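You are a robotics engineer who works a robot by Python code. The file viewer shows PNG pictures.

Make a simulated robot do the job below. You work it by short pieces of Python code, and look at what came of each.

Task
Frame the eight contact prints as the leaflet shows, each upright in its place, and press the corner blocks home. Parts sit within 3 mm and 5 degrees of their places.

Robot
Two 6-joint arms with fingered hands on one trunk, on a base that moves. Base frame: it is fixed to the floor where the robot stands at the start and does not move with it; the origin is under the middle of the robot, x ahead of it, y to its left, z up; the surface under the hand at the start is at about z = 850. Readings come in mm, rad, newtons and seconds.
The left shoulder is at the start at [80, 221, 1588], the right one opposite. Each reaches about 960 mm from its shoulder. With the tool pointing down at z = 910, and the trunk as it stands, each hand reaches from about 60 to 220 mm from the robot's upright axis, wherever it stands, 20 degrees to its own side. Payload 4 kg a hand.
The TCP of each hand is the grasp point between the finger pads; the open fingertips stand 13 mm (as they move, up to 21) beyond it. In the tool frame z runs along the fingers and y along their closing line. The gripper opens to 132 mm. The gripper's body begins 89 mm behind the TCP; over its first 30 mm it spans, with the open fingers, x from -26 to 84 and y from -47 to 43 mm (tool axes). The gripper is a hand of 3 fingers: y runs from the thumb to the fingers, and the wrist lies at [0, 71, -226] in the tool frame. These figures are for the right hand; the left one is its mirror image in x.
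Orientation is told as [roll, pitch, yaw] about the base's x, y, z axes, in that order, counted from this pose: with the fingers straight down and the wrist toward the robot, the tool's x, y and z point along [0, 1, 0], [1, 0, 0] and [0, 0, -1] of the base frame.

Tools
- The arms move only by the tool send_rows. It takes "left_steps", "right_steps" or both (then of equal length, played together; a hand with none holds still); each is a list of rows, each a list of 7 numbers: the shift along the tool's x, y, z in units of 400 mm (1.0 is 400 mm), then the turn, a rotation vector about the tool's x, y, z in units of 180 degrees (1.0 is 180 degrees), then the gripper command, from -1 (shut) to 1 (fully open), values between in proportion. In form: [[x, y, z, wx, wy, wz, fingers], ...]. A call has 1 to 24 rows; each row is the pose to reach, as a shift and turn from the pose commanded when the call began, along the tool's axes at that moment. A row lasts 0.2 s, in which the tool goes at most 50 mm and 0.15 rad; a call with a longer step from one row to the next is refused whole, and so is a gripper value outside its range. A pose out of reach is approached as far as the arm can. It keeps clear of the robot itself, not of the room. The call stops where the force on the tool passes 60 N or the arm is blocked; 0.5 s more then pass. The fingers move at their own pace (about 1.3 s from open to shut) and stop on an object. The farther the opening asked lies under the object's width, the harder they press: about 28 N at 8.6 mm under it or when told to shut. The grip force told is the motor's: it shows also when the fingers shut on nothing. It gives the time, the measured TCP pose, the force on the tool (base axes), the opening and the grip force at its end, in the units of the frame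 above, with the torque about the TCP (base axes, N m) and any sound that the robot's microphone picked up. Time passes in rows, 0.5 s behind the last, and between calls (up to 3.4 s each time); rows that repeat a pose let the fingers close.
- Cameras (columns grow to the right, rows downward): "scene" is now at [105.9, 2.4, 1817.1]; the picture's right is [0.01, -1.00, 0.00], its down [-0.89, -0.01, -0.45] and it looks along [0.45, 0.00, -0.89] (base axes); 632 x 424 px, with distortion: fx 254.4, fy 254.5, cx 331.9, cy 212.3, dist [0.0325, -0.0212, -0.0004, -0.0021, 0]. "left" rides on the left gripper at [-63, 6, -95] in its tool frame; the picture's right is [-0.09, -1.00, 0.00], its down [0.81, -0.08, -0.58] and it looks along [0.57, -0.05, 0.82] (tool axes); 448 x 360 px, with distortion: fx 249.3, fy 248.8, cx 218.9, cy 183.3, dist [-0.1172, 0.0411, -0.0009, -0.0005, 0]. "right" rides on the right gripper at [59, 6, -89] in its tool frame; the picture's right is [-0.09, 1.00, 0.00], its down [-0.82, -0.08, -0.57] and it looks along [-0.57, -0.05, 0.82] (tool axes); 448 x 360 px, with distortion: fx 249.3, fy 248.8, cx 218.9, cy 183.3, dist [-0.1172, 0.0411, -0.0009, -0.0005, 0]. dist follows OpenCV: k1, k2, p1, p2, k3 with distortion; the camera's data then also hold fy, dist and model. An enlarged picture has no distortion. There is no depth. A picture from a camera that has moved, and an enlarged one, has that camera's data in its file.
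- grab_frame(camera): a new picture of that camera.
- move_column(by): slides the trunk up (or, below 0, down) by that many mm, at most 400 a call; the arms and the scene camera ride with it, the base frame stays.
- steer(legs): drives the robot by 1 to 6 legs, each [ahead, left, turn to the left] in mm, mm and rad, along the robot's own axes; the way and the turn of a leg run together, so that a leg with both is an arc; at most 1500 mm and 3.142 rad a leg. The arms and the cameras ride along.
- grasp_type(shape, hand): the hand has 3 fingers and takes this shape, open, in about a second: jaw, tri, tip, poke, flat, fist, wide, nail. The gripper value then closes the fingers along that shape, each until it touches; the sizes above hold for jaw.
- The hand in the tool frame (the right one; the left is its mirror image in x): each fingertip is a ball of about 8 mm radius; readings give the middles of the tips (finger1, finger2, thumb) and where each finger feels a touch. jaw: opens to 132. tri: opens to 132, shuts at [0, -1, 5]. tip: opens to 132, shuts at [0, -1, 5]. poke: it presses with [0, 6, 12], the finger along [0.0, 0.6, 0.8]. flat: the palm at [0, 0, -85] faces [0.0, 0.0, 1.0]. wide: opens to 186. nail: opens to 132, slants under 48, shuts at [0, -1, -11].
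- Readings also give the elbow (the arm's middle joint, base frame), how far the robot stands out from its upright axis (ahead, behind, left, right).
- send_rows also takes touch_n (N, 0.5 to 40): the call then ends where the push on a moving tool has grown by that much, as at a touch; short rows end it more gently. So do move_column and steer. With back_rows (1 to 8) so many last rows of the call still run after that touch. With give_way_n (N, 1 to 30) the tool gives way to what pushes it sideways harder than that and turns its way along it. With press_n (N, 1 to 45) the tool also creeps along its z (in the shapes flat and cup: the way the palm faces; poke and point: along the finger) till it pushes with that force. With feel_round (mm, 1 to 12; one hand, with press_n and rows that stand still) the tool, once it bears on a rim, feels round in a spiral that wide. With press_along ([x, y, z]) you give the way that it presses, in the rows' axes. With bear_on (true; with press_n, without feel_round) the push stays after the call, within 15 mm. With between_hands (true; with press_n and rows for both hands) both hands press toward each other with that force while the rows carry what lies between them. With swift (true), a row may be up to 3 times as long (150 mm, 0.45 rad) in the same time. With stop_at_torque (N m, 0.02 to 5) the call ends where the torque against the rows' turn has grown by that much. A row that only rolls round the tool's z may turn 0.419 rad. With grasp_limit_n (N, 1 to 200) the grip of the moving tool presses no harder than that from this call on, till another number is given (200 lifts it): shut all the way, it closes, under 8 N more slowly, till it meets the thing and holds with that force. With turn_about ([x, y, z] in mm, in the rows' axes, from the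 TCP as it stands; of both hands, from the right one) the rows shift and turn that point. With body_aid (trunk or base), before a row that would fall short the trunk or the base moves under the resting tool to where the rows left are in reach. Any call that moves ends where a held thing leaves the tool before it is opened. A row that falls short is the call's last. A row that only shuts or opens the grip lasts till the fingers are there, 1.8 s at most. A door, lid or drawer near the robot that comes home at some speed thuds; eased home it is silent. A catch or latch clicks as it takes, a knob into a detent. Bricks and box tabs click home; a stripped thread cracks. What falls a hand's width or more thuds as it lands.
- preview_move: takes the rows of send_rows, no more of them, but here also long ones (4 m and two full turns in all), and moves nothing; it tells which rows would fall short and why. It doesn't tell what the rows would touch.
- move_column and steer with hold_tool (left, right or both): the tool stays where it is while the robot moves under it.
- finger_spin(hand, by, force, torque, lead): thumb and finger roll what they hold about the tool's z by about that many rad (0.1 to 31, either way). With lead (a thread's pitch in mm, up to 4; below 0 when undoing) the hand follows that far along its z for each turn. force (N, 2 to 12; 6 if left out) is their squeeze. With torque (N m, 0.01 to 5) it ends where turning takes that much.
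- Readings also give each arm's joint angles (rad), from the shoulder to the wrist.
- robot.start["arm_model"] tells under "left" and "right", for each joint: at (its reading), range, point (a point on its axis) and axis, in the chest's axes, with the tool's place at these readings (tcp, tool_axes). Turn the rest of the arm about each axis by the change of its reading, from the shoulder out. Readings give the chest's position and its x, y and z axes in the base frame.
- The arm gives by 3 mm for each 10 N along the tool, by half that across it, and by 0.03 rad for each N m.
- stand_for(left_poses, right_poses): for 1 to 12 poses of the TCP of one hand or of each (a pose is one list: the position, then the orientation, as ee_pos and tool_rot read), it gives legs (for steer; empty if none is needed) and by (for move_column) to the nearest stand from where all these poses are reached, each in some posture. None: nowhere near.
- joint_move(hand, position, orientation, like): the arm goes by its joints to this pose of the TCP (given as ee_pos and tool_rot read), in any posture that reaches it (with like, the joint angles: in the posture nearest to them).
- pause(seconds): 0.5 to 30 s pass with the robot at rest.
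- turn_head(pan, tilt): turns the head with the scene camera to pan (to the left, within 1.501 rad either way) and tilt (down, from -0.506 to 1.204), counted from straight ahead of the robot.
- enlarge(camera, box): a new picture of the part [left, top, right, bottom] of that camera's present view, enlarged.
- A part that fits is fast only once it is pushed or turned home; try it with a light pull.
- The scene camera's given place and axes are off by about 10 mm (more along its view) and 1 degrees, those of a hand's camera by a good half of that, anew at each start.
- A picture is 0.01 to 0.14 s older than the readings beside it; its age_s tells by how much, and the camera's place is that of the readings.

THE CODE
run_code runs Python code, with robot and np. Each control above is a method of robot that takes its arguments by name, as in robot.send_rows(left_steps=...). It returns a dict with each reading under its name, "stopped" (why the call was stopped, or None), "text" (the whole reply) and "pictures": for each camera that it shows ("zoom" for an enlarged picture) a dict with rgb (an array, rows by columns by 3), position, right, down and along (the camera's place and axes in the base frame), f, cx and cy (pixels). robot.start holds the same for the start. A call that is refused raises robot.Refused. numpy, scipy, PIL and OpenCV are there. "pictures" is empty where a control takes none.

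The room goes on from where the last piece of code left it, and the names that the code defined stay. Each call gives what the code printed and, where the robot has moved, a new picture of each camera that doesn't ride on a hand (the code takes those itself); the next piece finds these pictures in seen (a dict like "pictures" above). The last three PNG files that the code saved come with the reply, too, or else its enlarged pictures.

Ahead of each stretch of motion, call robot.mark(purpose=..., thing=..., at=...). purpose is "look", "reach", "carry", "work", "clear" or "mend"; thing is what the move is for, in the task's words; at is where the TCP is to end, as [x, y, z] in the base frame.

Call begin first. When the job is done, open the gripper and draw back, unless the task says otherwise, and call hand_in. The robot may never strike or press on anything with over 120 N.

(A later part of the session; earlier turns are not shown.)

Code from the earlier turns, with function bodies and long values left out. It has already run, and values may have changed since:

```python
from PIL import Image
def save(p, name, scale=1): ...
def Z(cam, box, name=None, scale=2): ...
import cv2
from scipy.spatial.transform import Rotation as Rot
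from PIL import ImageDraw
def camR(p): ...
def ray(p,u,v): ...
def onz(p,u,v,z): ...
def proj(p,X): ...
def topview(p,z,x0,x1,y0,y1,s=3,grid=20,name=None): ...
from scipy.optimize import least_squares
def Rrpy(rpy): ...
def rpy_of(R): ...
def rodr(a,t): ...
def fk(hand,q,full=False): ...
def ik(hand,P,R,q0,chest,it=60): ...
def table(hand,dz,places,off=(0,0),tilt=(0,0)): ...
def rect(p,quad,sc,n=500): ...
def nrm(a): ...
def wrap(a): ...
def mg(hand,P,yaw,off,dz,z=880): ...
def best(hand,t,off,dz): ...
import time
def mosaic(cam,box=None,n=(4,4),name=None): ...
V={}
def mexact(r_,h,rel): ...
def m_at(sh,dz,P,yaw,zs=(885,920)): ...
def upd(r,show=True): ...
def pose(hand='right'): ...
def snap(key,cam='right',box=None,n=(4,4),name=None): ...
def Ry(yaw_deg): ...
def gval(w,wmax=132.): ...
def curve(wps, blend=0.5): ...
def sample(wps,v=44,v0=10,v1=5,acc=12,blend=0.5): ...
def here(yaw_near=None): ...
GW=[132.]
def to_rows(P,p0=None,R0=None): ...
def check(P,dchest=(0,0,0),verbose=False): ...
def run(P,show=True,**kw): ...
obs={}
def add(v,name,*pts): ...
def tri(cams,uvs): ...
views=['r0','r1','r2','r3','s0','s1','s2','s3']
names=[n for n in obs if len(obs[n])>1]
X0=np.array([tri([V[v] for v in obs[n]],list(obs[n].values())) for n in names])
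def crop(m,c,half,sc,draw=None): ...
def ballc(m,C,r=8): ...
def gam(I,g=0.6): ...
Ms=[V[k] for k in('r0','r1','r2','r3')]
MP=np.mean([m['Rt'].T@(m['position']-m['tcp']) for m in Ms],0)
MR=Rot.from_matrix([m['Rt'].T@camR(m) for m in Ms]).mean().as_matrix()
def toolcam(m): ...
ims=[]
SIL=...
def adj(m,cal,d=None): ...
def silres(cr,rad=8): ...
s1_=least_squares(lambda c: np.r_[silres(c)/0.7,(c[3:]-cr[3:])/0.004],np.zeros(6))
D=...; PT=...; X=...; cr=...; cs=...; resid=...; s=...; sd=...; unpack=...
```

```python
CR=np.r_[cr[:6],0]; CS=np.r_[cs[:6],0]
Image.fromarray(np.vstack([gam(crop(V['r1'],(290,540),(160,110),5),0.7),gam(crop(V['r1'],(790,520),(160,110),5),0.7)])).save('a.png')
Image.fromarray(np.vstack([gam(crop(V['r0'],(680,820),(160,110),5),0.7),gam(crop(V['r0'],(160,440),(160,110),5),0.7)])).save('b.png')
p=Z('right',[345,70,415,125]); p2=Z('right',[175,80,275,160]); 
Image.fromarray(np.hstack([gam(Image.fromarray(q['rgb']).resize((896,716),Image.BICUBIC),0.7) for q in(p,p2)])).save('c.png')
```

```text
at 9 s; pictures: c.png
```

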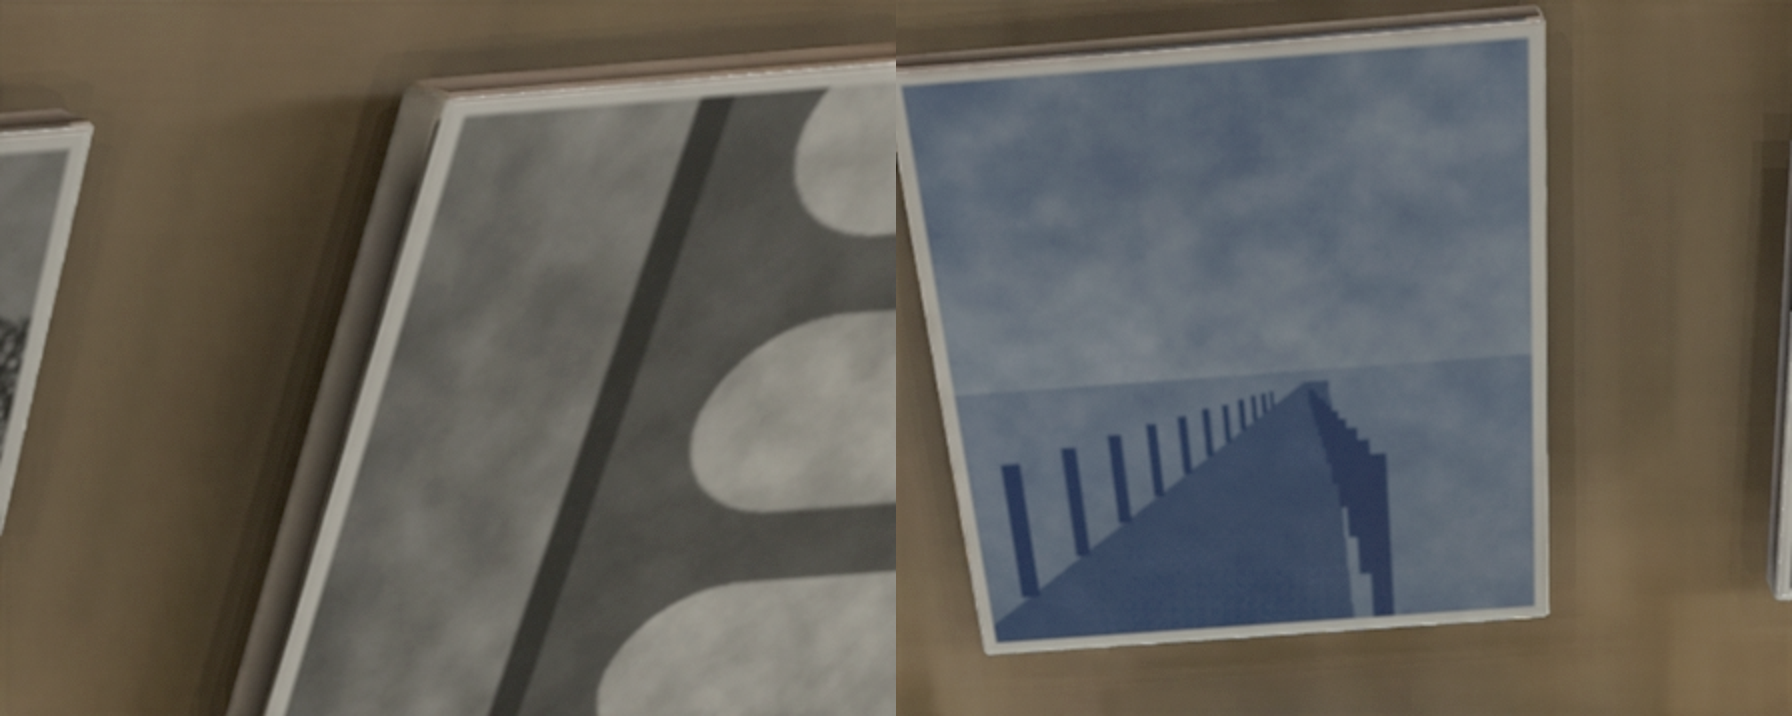

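View /workdir/runs/start0/a.png

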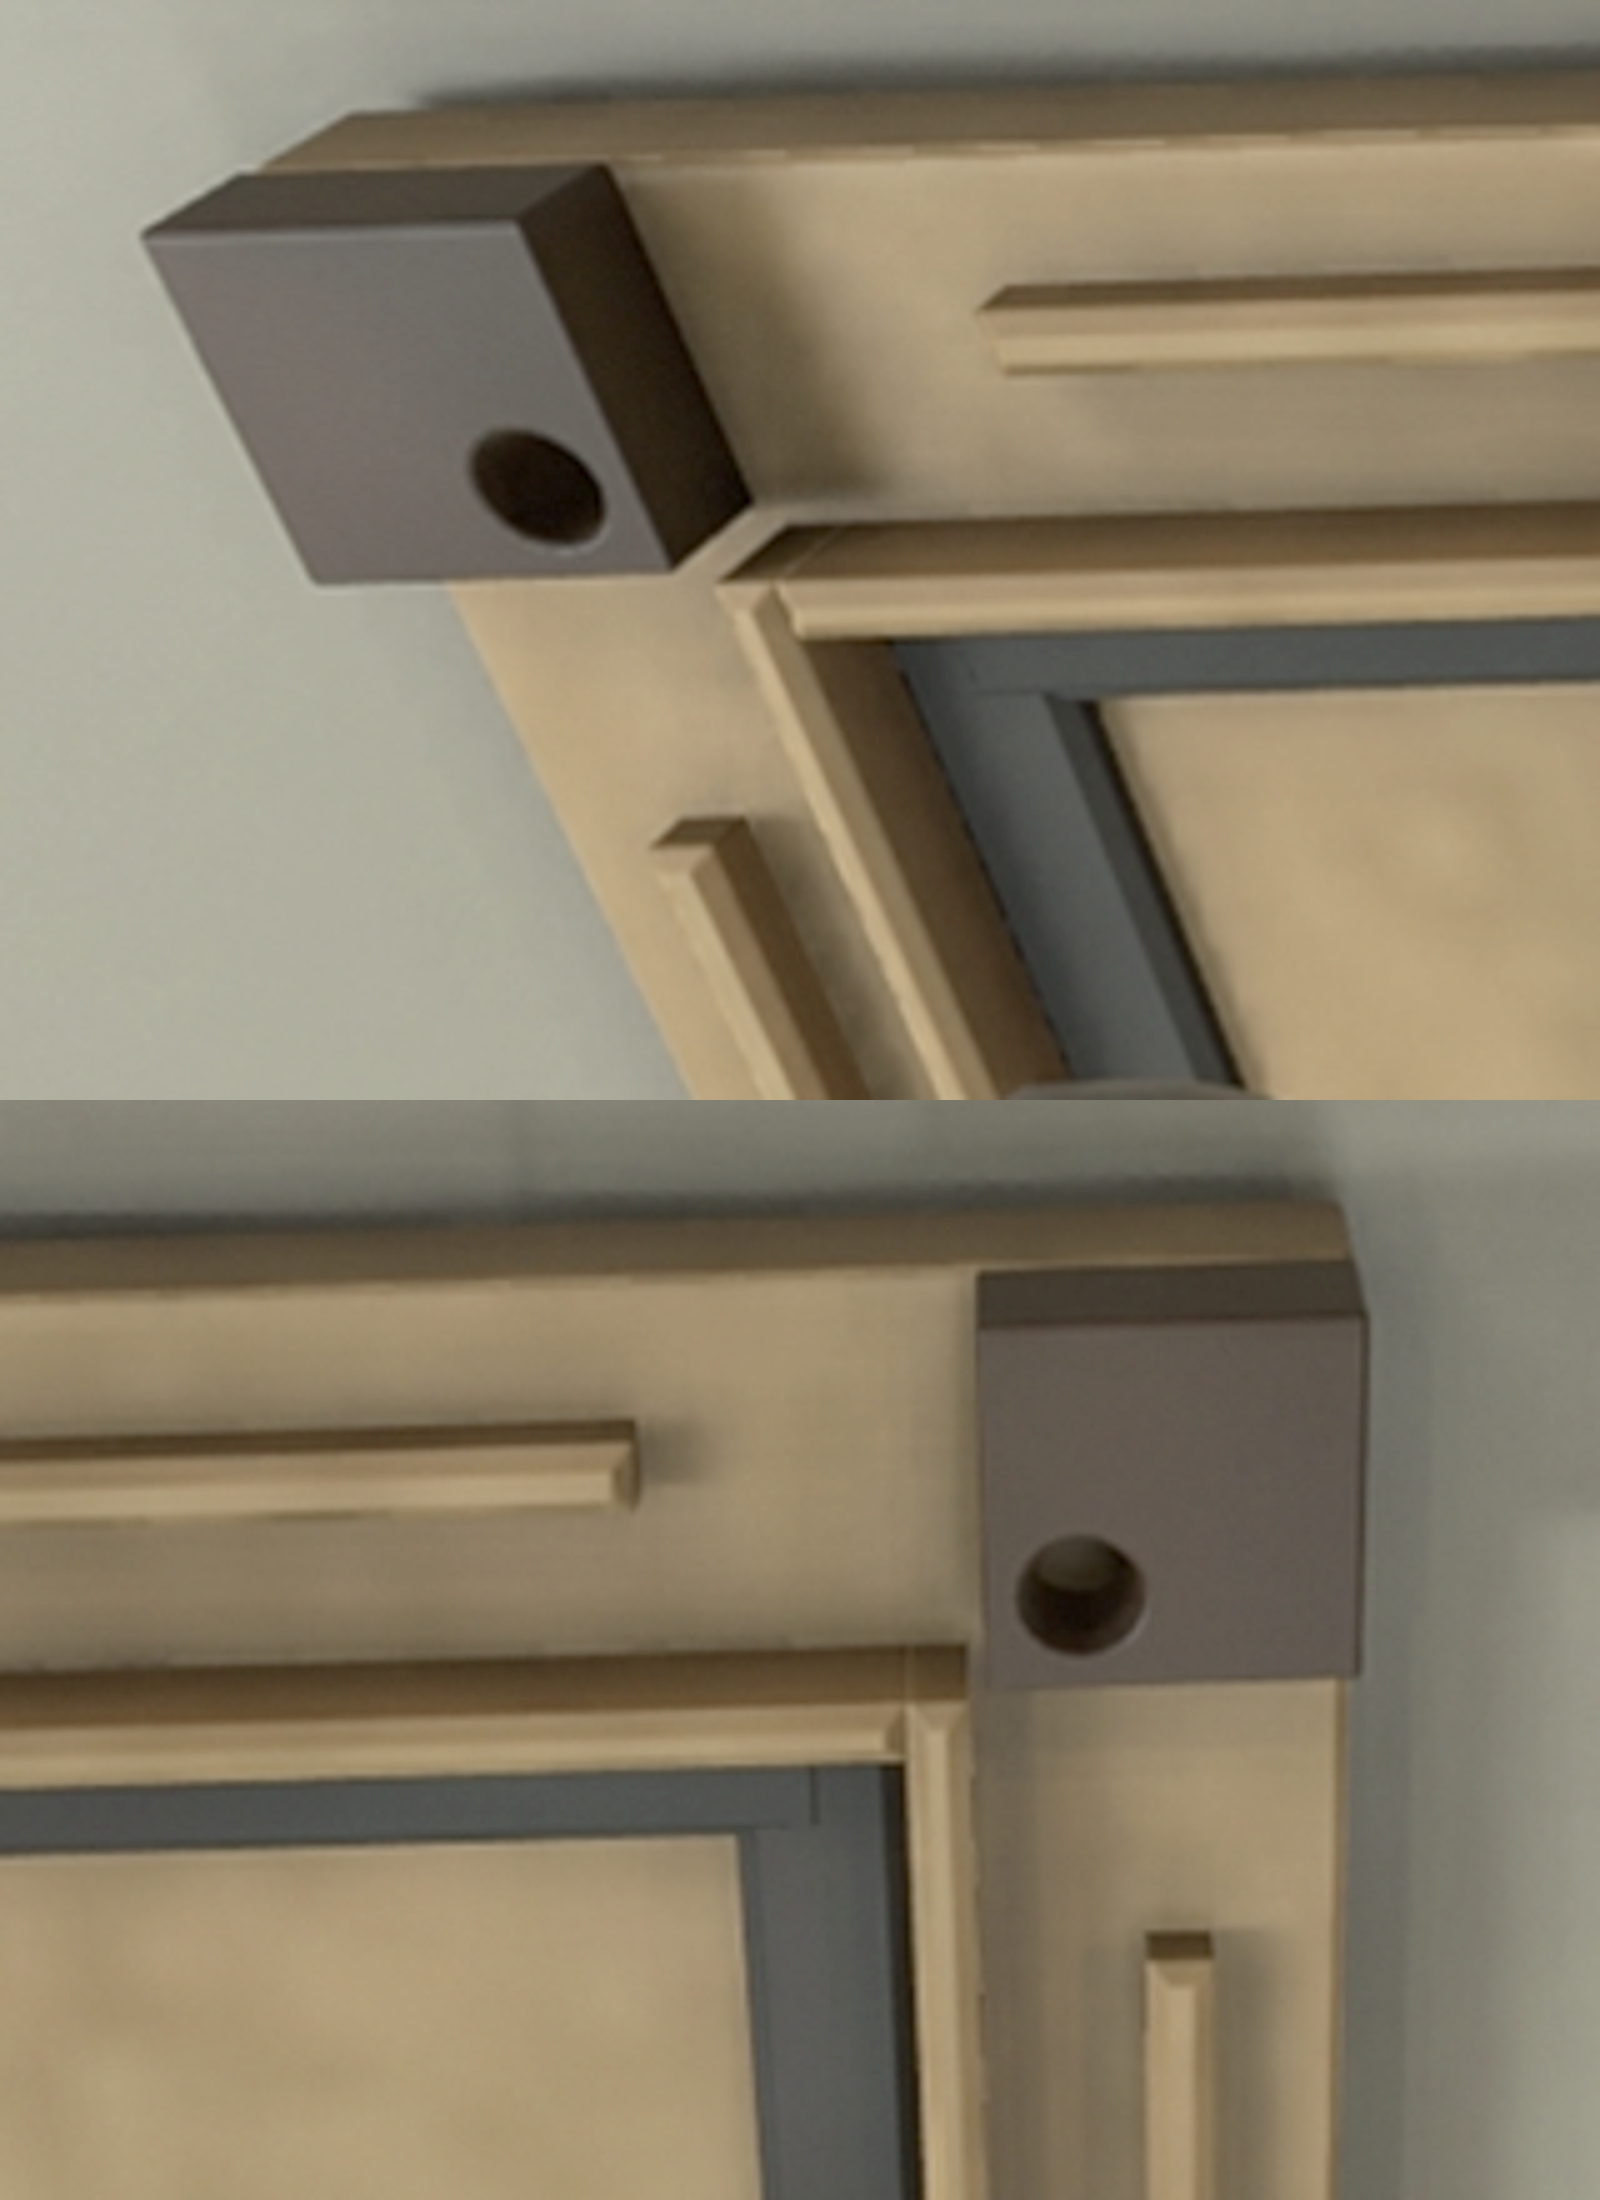

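View /workdir/runs/start0/b.png

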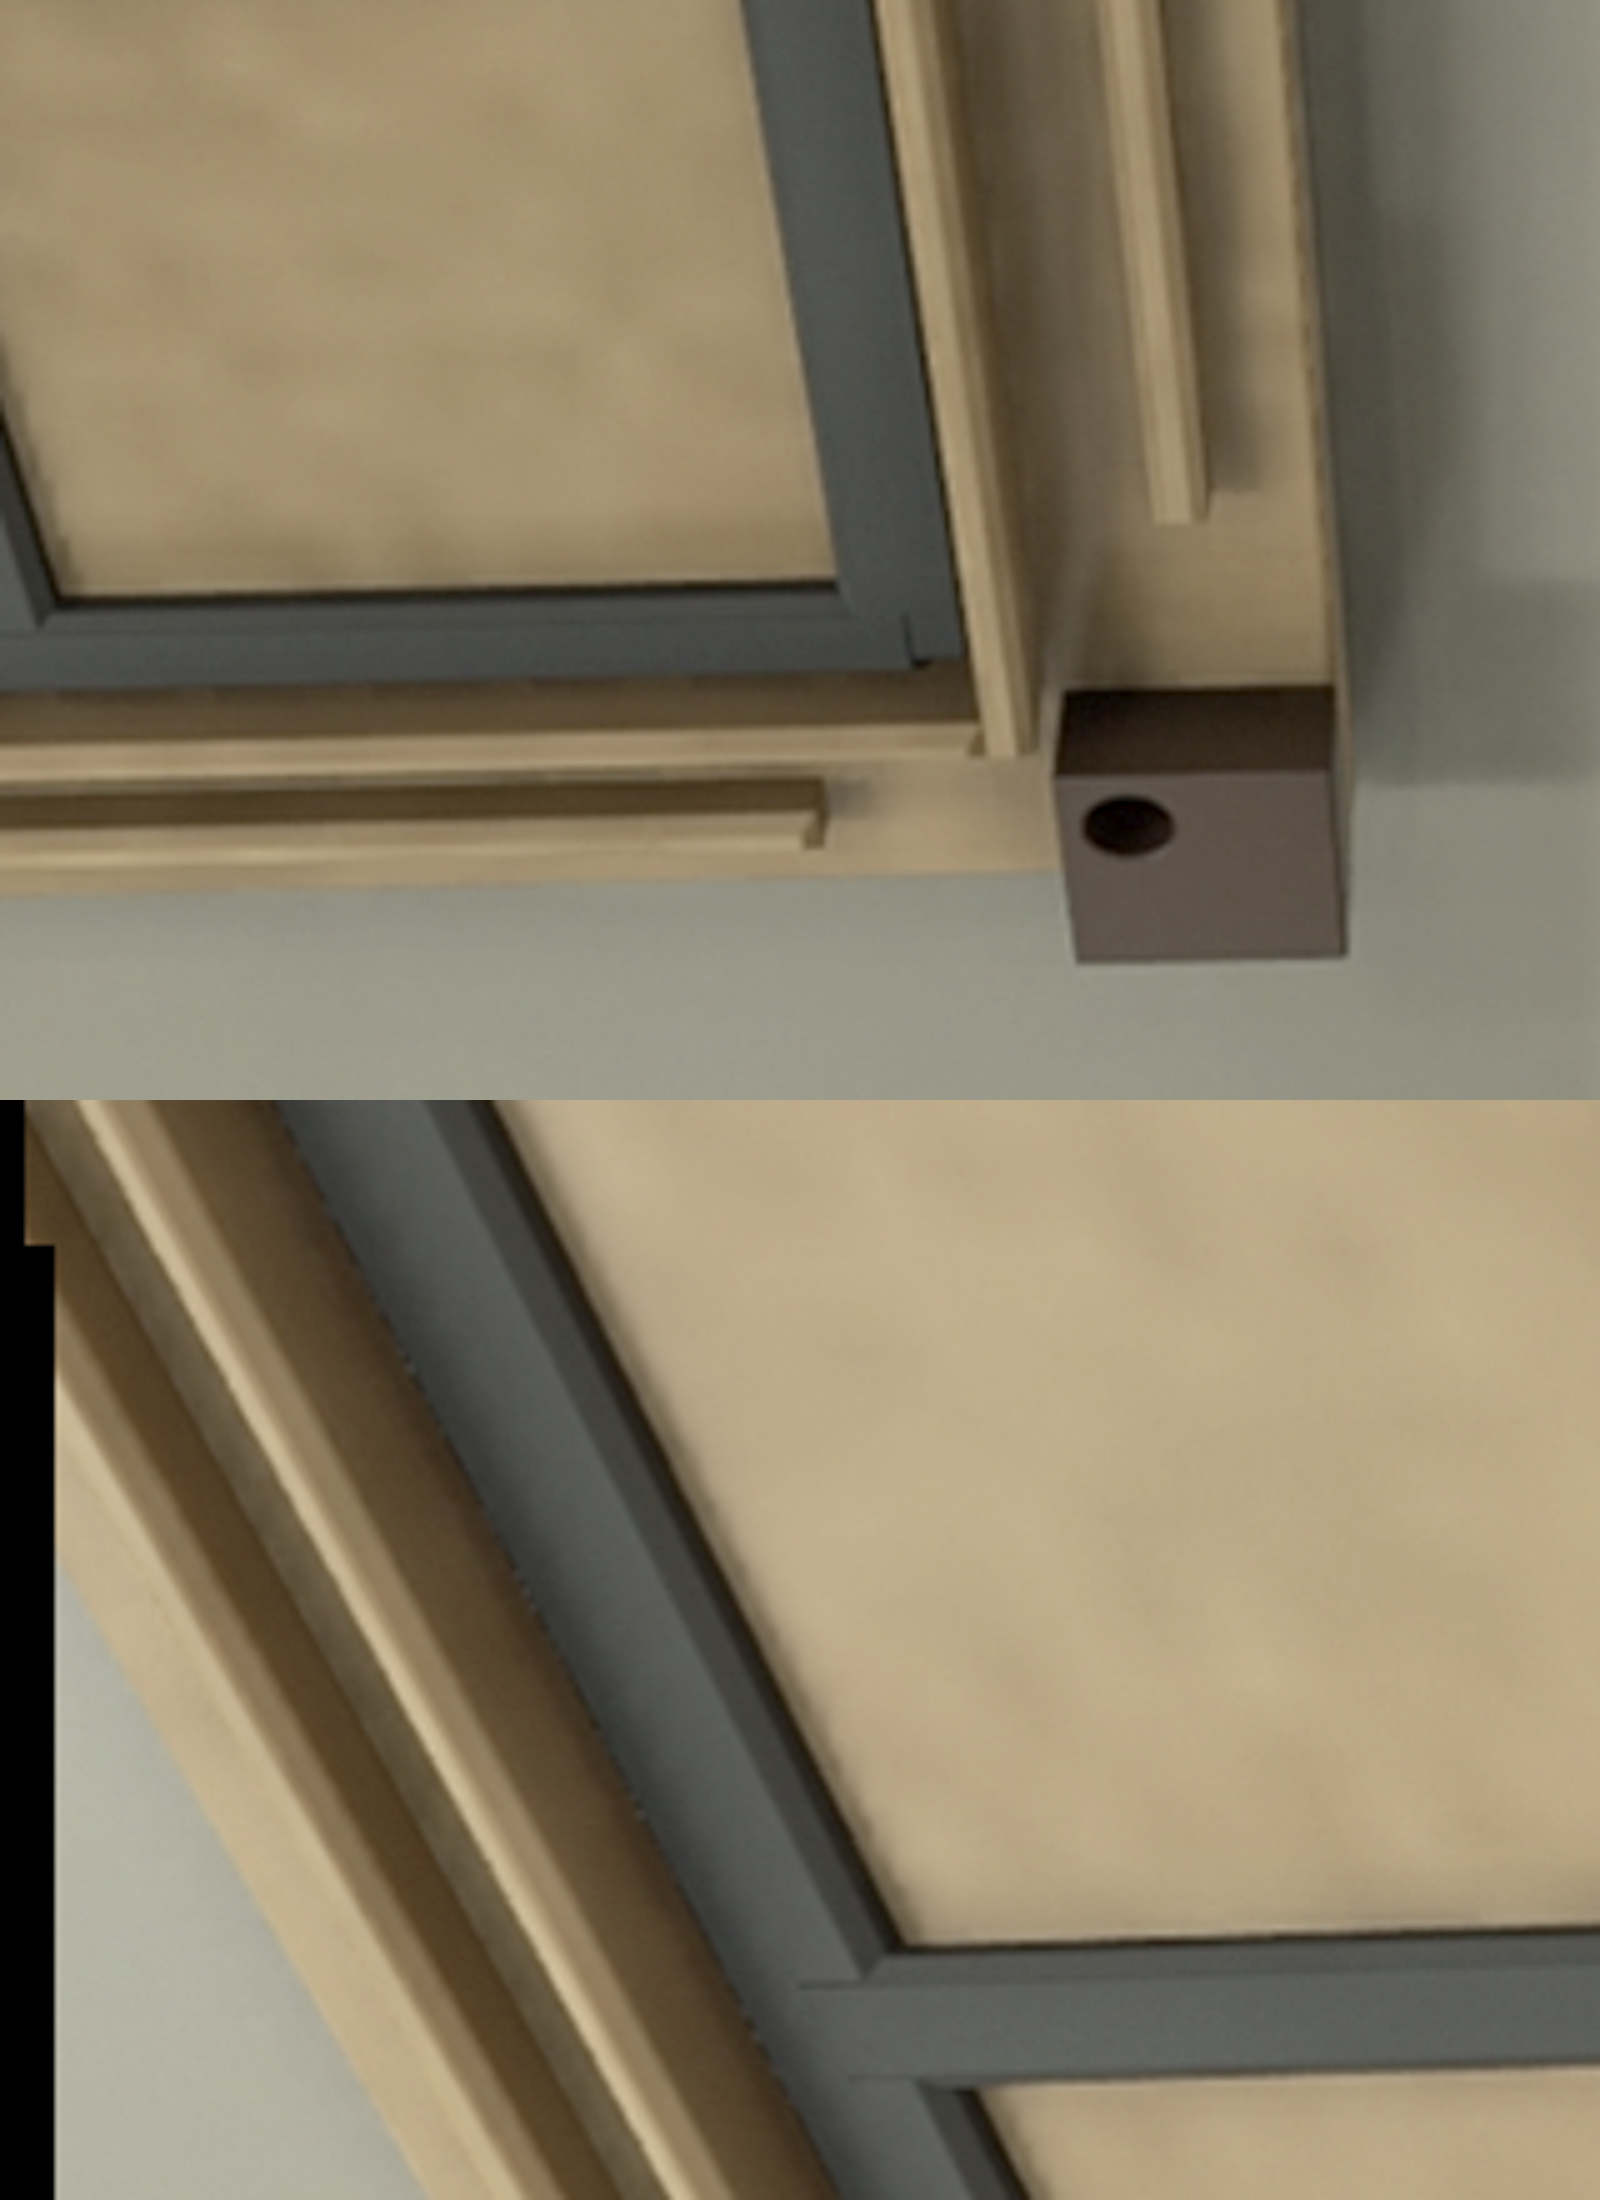

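```python
from scipy.ndimage import map_coordinates, gaussian_filter, gaussian_filter1d
def gray(m):
    if 'g' not in m: m['g']=gaussian_filter(np.asarray(m['rgb']).astype(np.float32).mean(2),0.7)
    return m['g']
def edgepts(m,cam,A,B,side,pol,w=5,n=12,thr=4,lo=0.12,hi=0.88,img=None):
    # side: 3D direction; pol>0: brighter on that side
    g=gray(m) if img is None else img; t=np.linspace(lo,hi,n); X=A+np.outer(t,B-A)
    if ((X-cam['position'])@cam['along']).min()<20: return np.zeros((0,2))
    uv=proj(cam,X); d=uv[-1]-uv[0]; d/=np.linalg.norm(d); nn=np.array([-d[1],d[0]])
    if (proj(cam,X[n//2]+side)[0]-uv[n//2])@nn<0: nn=-nn
    s=np.arange(-w-1,w+1.01,0.25); out=[]
    for p in uv:
        if not(w+14<p[0]<g.shape[1]-w-14 and w+14<p[1]<g.shape[0]-w-14): continue
        pr=0
        for o in(-2,-1,0,1,2):
            q=p+o*d+np.outer(s,nn); pr=pr+map_coordinates(g,[q[:,1],q[:,0]],order=1)/5
        gr=gaussian_filter1d(pr,2,order=1)*4; gr=gr*pol if pol else np.abs(gr); k=np.argmax(gr[4:-4])+4
        if gr[k]<thr or k<=4 or k>=len(s)-5: continue
        den=gr[k-1]-2*gr[k]+gr[k+1]; off=0.5*(gr[k-1]-gr[k+1])/den if den<0 else 0
        out.append(p+(s[k]+off*0.25)*nn)
    out=np.array(out).reshape(-1,2)
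    if len(out)>=4:   # keep the points that lie on one line
        a=(out-uv[0])@d; b=(out-uv[0])@nn; bestm=None
        for i in range(len(out)):
            for j in range(i+2,len(out)):
                sl=(b[j]-b[i])/(a[j]-a[i]); mk=np.abs(b-b[i]-sl*(a-a[i]))<0.6
                if abs(sl)<0.06 and(bestm is None or mk.sum()>bestm.sum()): bestm=mk
        return out[bestm] if bestm is not None and bestm.sum()>=4 else np.zeros((0,2))
    return np.zeros((0,2))
def linedist(cam,A,B,pts):
    uv=proj(cam,[A+0.1*(B-A),A+0.9*(B-A)]); d=uv[1]-uv[0]; d/=np.linalg.norm(d); return (pts-uv[0])@np.array([-d[1],d[0]])
def Rz(a): a=np.radians(a); return np.array([[np.cos(a),-np.sin(a),0],[np.sin(a),np.cos(a),0],[0,0,1.]])
SIDES=[np.array(v,float) for v in([1,0,0],[0,1,0],[-1,0,0],[0,-1,0])]
def sqedge(c,R,k,hu,hv=None):
    if hv is None: hv=hu
    n=SIDES[k]; t=SIDES[(k+1)%4]; a,b=(hu,hv) if k%2==0 else (hv,hu)
    return c+R@(n*a-t*b),c+R@(n*a+t*b),R@n
hs_=np.array([PT[n] for n in('hBL','hFL','hFR','hBR')])
G=dict(fx=hs_[:,0].mean(),fy=hs_[:,1].mean(),fth=-3.6,zf=862.5,pu=69.,pv=65.,ps=28.5,hw=1.5,zp=872.6,U=99.3,Vv=160.7,post=20.5,zt=873.3,pin=26.2)
for i in range(1,9):
    c=np.mean([PT['P%d_%d'%(i,k)] for k in range(4)],0); G['x%d'%i],G['y%d'%i],G['a%d'%i]=c[0],c[1],-4.4
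def fr(G,u,v,z=0): return np.array([G['fx'],G['fy'],z])+Rz(G['fth'])@np.array([u,v,0])
def seg(G,key,campos):
    R=Rz(G['fth'])
    if key[0]=='pr':
        i=key[1]; A,B,n=sqedge(np.array([G['x%d'%i],G['y%d'%i],G['zt']]),Rz(G['a%d'%i]),key[2],G['pin']); return A,B,n,1
    if key[0]=='pk':
        A,B,n=sqedge(fr(G,key[1]*G['pu'],key[2]*G['pv'],G['zf']),R,key[3],G['ps'])
        if (campos-A)@n>0: A=A+[0,0,G['hw']];B=B+[0,0,G['hw']]
        return A,B,n,-1
    if key[0]=='po':
        h=G['post']/2; A,B,n=sqedge(fr(G,key[1]*(G['U']-h),key[2]*(G['Vv']-h),G['zp']),R,key[3],h)
        return A,B,n,(1 if (campos-A)@n<0 else -1)
keys=[('pr',i,k) for i in range(1,9) for k in range(4)]+[('pk',a,b,k) for a in(.5,-.5) for b in(1.5,.5,-.5,-1.5) for k in range(4)]+[('po',a,b,k) for a in(1,-1) for b in(1,-1) for k in range(4)]
DV={v:D[i].copy() for i,v in enumerate(views)}
def camof(v): return adj(V[v],CR if v[0]=='r' else CS,DV.get(v))
def measure(v,w,kinds=('pr','pk','po')):
    cam=camof(v); out=[]
    for key in keys:
        if key[0] not in kinds: continue
        A,B,n,pol=seg(G,key,cam['position'])
        if key[0]=='pk':
            dd=cam['position']-A
            if dd@n>0.8*dd[2]: continue
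        if key[0]=='po' and pol<0: continue
        pts=edgepts(V[v],cam,A,B,n,pol,w=w,thr=5 if key[0]!='pk' else 10)
        if len(pts): out.append((key,pts))
    return out
def fitall(EM,gk):
    global CR,CS
    vs=list(EM)
    def up(x):
        g=dict(G); g.update(zip(gk,x[14+6*len(vs):])); return x[:7],x[7:14],x[14:14+6*len(vs)].reshape(-1,6),g
    def res(x,detail=False):
        cr,cs,D,g=up(x); out=[]; det={}
        for i,v in enumerate(vs):
            cam=adj(V[v],cr if v[0]=='r' else cs,D[i]); rr=[]
            AB=np.array([seg(g,key,cam['position'])[:2] for key,_ in EM[v]]); uv=proj(cam,np.stack([AB[:,0]*.9+AB[:,1]*.1,AB[:,0]*.1+AB[:,1]*.9],1).reshape(-1,3)).reshape(-1,2,2)
            for (key,pts),u in zip(EM[v],uv):
                d=u[1]-u[0]; d/=np.linalg.norm(d); h=len(pts)//2; pp=np.array([pts[:h].mean(0),pts[h:].mean(0)]); rr.append((pp-u[0])@[-d[1],d[0]])
            rr=np.concatenate(rr); det[v]=(len(rr),round(1.48*np.median(np.abs(rr)),2),int((np.abs(rr)>1.5).sum())); out.append(rr/0.5)
        if detail: return det
        out=np.concatenate(out); out=np.sign(out)*np.sqrt(2*np.log1p(out**2/2))
        return np.r_[out,cr/np.r_[[8,8,25],[.01]*3,.003],cs/np.r_[[10,10,25],[.02]*3,.003],(D/np.r_[[.5]*3,[.001]*3]).ravel(),silres(cr)/1.5]
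    s=least_squares(res,np.r_[CR,CS,np.concatenate([DV.get(v,np.zeros(6)) for v in vs]),[G[k] for k in gk]],x_scale='jac',max_nfev=25)
    CR,CS,D,g=up(s.x); G.update(g); DV.update(zip(vs,D)); sd=np.sqrt(np.diag(np.linalg.pinv(s.jac.T@s.jac)))
    print(res(s.x,True)); return sd
t=time.time()
for w in(6,3):
    EM={v:measure(v,w) for v in views}; sd=fitall(EM,list(G))
print(time.time()-t); print('CR',CR[:3],np.degrees(CR[3:6]),CR[6]*100,'sd',sd[:3],np.degrees(sd[3:6])); print('CS',CS[:3],np.degrees(CS[3:6]),CS[6]*100)
print({k:round(float(v),2) for k,v in G.items()})
for v in views: print(v,DV[v][:3],np.degrees(DV[v][3:]))
```

```text
{'r0': (52, np.float64(0.18), 2), 'r1': (74, np.float64(0.16), 0), 'r2': (60, np.float64(0.16), 0), 'r3': (56, np.float64(0.16), 0), 's0': (136, np.float64(0.18), 2), 's1': (94, np.float64(0.12), 2), 's2': (140, np.float64(0.15), 1), 's3': (138, np.float64(0.13), 1)}
{'r0': (56, np.float64(0.18), 0), 'r1': (76, np.float64(0.13), 0), 'r2': (60, np.float64(0.16), 0), 'r3': (56, np.float64(0.16), 0), 's0': (136, np.float64(0.17), 2), 's1': (94, np.float64(0.11), 1), 's2': (140, np.float64(0.15), 1), 's3': (138, np.float64(0.13), 1)}
28.154282093048096
CR [ -1.35  -0.6  -22.16] [0.12 0.   0.36] -0.08038993397338834 sd [0.34 0.44 0.99] [0.05 0.08 0.1 ]
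CS [-4.43 -2.3  -9.66] [-0.15  0.03  0.72] 0.14071245590077106
{'fx': 492.71, 'fy': -220.34, 'fth': -3.8, 'zf': 863.25, 'pu': 70.06, 'pv': 66.09, 'ps': 29.01, 'hw': 1.62, 'zp': 872.07, 'U': 100.06, 'Vv': 161.18, 'post': 21.02, 'zt': 873.27, 'pin': 26.52, 'x1': 500.45, 'y1': 289.9, 'a1': -4.84, 'x2': 418.16, 'y2': 218.59, 'a2': -4.82, 'x3': 487.38, 'y3': 134.48, 'a3': -4.88, 'x4': 431.27, 'y4': 374.01, 'a4': -4.84, 'x5': 411.66, 'y5': 140.83, 'a5': -4.75, 'x6': 493.9, 'y6': 212.2, 'a6': -4.83, 'x7': 424.71, 'y7': 296.34, 'a7': -4.86, 'x8': 506.98, 'y8': 367.61, 'a8': -4.85}
r0 [-0.03  0.56 -0.  ] [ 0.01 -0.    0.  ]
r1 [ 0.26 -0.6   0.08] [ 0.01  0.   -0.09]
r2 [-0.26 -0.13  0.63] [0.01 0.02 0.02]
r3 [ 0.03  0.17 -0.71] [-0.03 -0.    0.05]
s0 [-0.08  0.03  0.32] [-0. -0. -0.]
s1 [-0.03 -0.04 -0.02] [ 0.01  0.   -0.  ]
s2 [ 0.08 -0.09 -0.17] [ 0.01 -0.   -0.  ]
s3 [ 0.03  0.12 -0.13] [-0.01  0.    0.  ]
at 9 s; pictures: none, as the robot has not moved
```

```python
def section(items,sr,zr,sc=40,gain=12):
    # items: (view, A, B, n) ; ray image over (offset along n, z)
    ss=np.arange(sr[0],sr[1],1/sc); zs=np.arange(zr[1],zr[0],-1/sc); S,Zz=np.meshgrid(ss,zs); img=np.zeros(S.shape+(3,))
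    cols=[(1,0,0),(0,1,0),(0.2,0.4,1),(1,1,0),(1,0,1),(0,1,1)]
    for (v,A,B,n),col in zip(items,cols):
        cam=camof(v); g=np.log(gray(V[v])+15)*60; acc=0; S2,Z2=S[::2,::2],Zz[::2,::2]
        for t in np.linspace(0,1,9):
            p=A+t*(B-A); X=np.stack([p[0]+S2*n[0],p[1]+S2*n[1],Z2],-1).reshape(-1,3); uv=proj(cam,X)
            acc=acc+map_coordinates(g,[uv[:,1],uv[:,0]],order=3,prefilter=False).reshape(S2.shape)/9
        gy,gx=np.gradient(gaussian_filter(acc,1)); mag=np.hypot(gx,gy)
        dist=np.linalg.norm(cam['position']-(A+B)/2); mag*=(sc/2)*dist/cam['f']
        k=np.hypot(gx,gy)+1e-9; ii,jj=np.indices(mag.shape); m1=map_coordinates(mag,[ii+gy/k,jj+gx/k],order=1,mode='nearest'); m2=map_coordinates(mag,[ii-gy/k,jj-gx/k],order=1,mode='nearest')
        e=np.clip(mag*gain/30,0,1)**0.7*((mag>=m1)&(mag>=m2))
        img+=cv2.resize(e,(S.shape[1],S.shape[0]))[...,None]*col
    I=Image.fromarray((np.clip(img,0,1)*255).astype(np.uint8)); d=ImageDraw.Draw(I)
    for s_ in range(int(np.ceil(sr[0])),int(sr[1])+1):
        if s_%2==0: d.text(((s_-sr[0])*sc-6,0),str(s_),fill=(255,255,255))
        for z in range(int(np.ceil(zr[0])),int(zr[1])+1): d.point([((s_-sr[0])*sc,(zr[1]-z)*sc)],fill=(255,255,255))
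    for z in range(int(np.ceil(zr[0])),int(zr[1])+1): d.text((0,(zr[1]-z)*sc-5),str(z),fill=(255,255,255))
    return I
Rf=Rz(G['fth']); U_,V_=Rf[:,0],Rf[:,1]
I1=section([('r1',fr(G,15,0),fr(G,50,0),V_)*1,('r0',fr(G,15,0),fr(G,50,0),-V_),('r1',fr(G,15,0),fr(G,50,0),-V_)],(124,164),(859,876))
I2=section([('r0',fr(G,0,15),fr(G,0,50),U_),('r0',fr(G,0,15),fr(G,0,50),-U_),('r1',fr(G,0,80),fr(G,0,110),U_)],(62,102),(859,876))
Image.fromarray(np.vstack([I1,I2])).save('a.png')
def pe(v,i,k):
    R=Rz(G['a%d'%i]); c=np.array([G['x%d'%i],G['y%d'%i],0]); t=R@SIDES[(k+1)%4]; return (v,c-15*t,c+15*t,R@SIDES[k])
section([pe('r3',3,1),pe('r3',1,2),pe('r3',7,0),pe('r2',3,3)],(23,33),(865,876),sc=80).save('b.png')
```

```text
at 9 s; pictures: a.png, b.png
```

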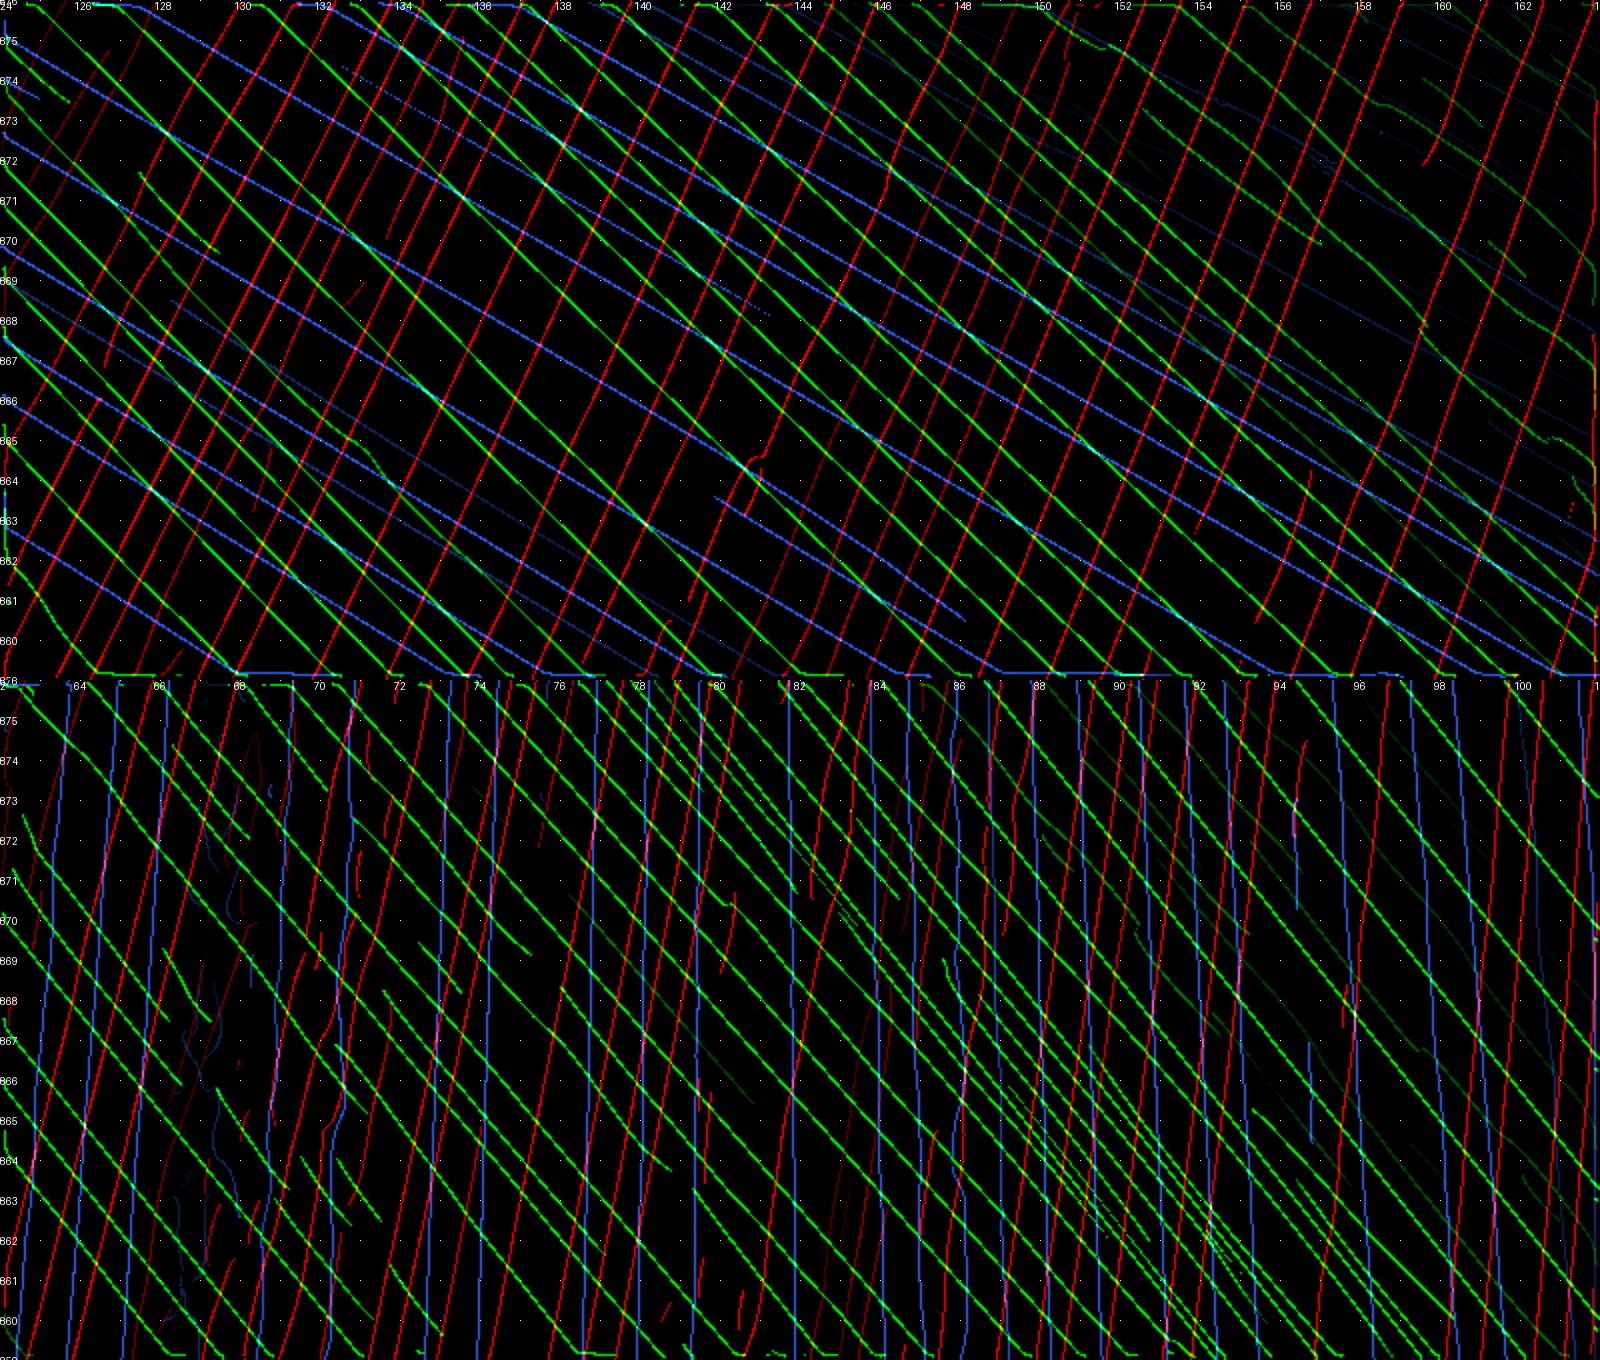

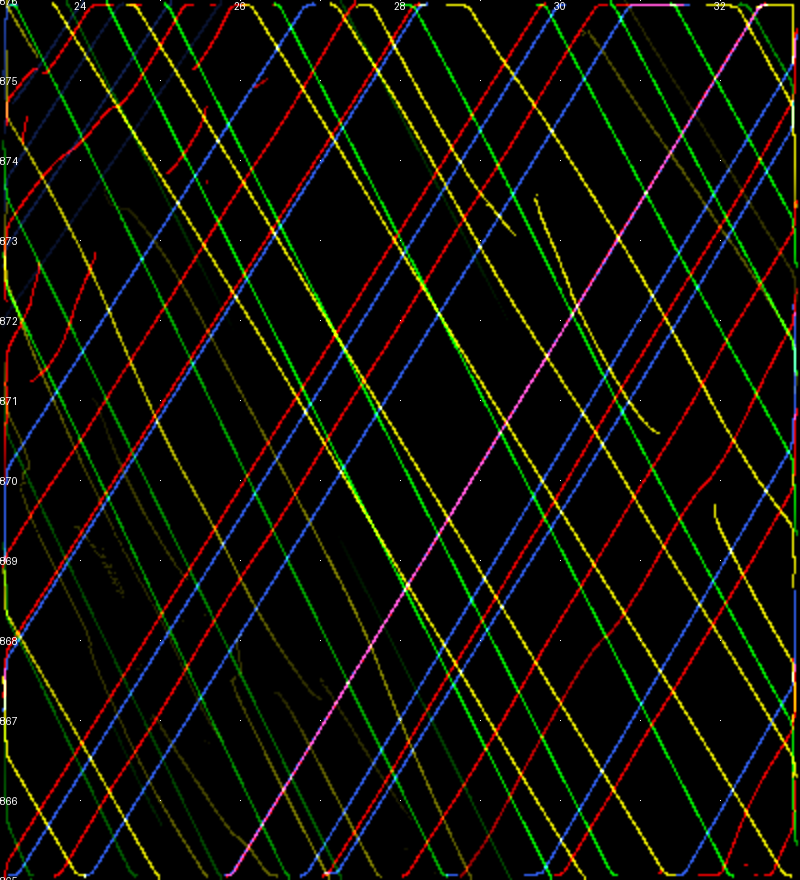

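```python
ONTRAY=set(range(1,9)); INPK={}
def mount():
    m=adj(dict(position=MP,right=MR[:,0],down=MR[:,1],along=MR[:,2],f=1.),CR); return m['position'],camR(m)
def toolof(v):
    c=camof(v); mp,mr=mount(); R=camR(c)@mr.T; return c['position']-R@mp,R
def tcam(v): return adj(toolcam(V[v]),CR)
def locate(v,ws=(14,5,3),kinds=('pr','pk','po'),verbose=True):
    DV[v]=np.zeros(6); cal=CR if v[0]=='r' else CS
    for w in ws:
        em=[(k,p) for k,p in measure(v,w,kinds) if not(k[0]=='pr' and k[1] not in ONTRAY) and not(k[0]=='pk' and (k[1],k[2]) in INPK)]
        if len(em)<3: print('too few edges',len(em)); return
        cp=camof(v)['position']; segs=[seg(G,k,cp)[:2] for k,_ in em]
        def res(d,raw=False):
            cam=adj(V[v],cal,d); rr=[]
            for (A,B),(k,pts) in zip(segs,em):
                h=len(pts)//2; rr.append(linedist(cam,A,B,np.array([pts[:h].mean(0),pts[h:].mean(0)])))
            rr=np.concatenate(rr)
            if raw: return rr
            sg=max(0.4,w/5); o=rr/sg; return np.r_[np.sign(o)*np.sqrt(2*np.log1p(o**2/2)),d/np.r_[[1.0]*3,[.0012]*3]]
        s=least_squares(res,DV[v],x_scale='jac'); DV[v]=s.x
    rr=res(s.x,True); p,R=toolof(v)
    if verbose: print('located',v,'edges',len(em),'res',round(1.48*np.median(abs(rr)),2),'out',int((abs(rr)>1.5).sum()),'D',DV[v][:3],np.degrees(DV[v][3:]),'| tool',p,np.degrees(rpy_of(R)),'read',V[v]['tcp'])
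    EM[v]=em
    return p,R
def start_from(v,yaw_near=None):
    p,R=toolof(v); rp=np.degrees(rpy_of(R))
    if yaw_near is not None: rp[2]=yaw_near+wrap(rp[2]-yaw_near)
    return np.r_[p,rp,GW[0]]
def runw(wps,show=True,sk={},pre=False,**kw):
    # rows counted from the first waypoint, the best estimate of the present pose
    P=sample(wps,**sk); w0=np.array(wps[0],float); p0,R0=w0[:3],Rrpy(np.radians(w0[3:6]))
    if pre:
        print(len(P),check(P))
        for i in range(0,len(P),24):
            if i==0: print(robot.preview_move(right_steps=to_rows(P[:24],p0,R0))['text'].split('\n')[0])
        return P
    n=len(P); parts=int(np.ceil(n/24)); k=int(np.ceil(n/parts)); i=0
    while i<n:
        r=upd(robot.send_rows(right_steps=to_rows(P[i:i+k],p0,R0),**kw),show and i+k>=n); last=P[min(n,i+k)-1]; GW[0]=last[6]
        if r['stopped']: print('STOPPED',r['stopped']); break
        p0,R0=last[:3],Rrpy(np.radians(last[3:6])); i+=k
    return r
w0=start_from('r3'); print(w0)
runw([w0,[G['x1'],G['y1'],897,0,0,-94.84,61]],sk=dict(v=25))
snap('r4',name='a.png'); locate('r4'); m=V['r4']; print(m['Rt'].T@(m['position']-m['tcp']))
Image.fromarray(m['rgb']).save('a.png')
```

```text
[498.05 283.63 957.18  -0.03   0.02 -93.53  66.  ]
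t 10.1 stop: None | pos [502.2, 290.4, 895.3] rot [ -0.23  -0.29 -94.54] F [-0.7, -0.2, -0.2] w 61.5 gf 0.0
    right_wrist_torque: [0.01, -0.02, 0.01] | right_fingertips: [[12.0, 38.1, 5.0], [-11.8, 39.1, 5.2], [0.1, -40.2, 3.9]] | right_joint angles: [-0.578, 0.421, 0.0, 1.138, 0.588, -1.159, 2.098] | right joints allow a turn about the tool's z of: [0.698, -1.222] | robot x, y, heading: [-31.1, 151.4, -0.002] | chest position: [-26.5, 153.4, 1492.2]
located r4 edges 22 res 0.26 out 0 D [-0.91  0.76  0.51] [0.07 0.05 0.01] | tool [500.76 289.53 896.17] [ -0.21  -0.2  -94.57] read [502.2 290.4 895.3]
[ 58.91   6.48 -89.41]
at 10 s; pictures: scene, a.png
```

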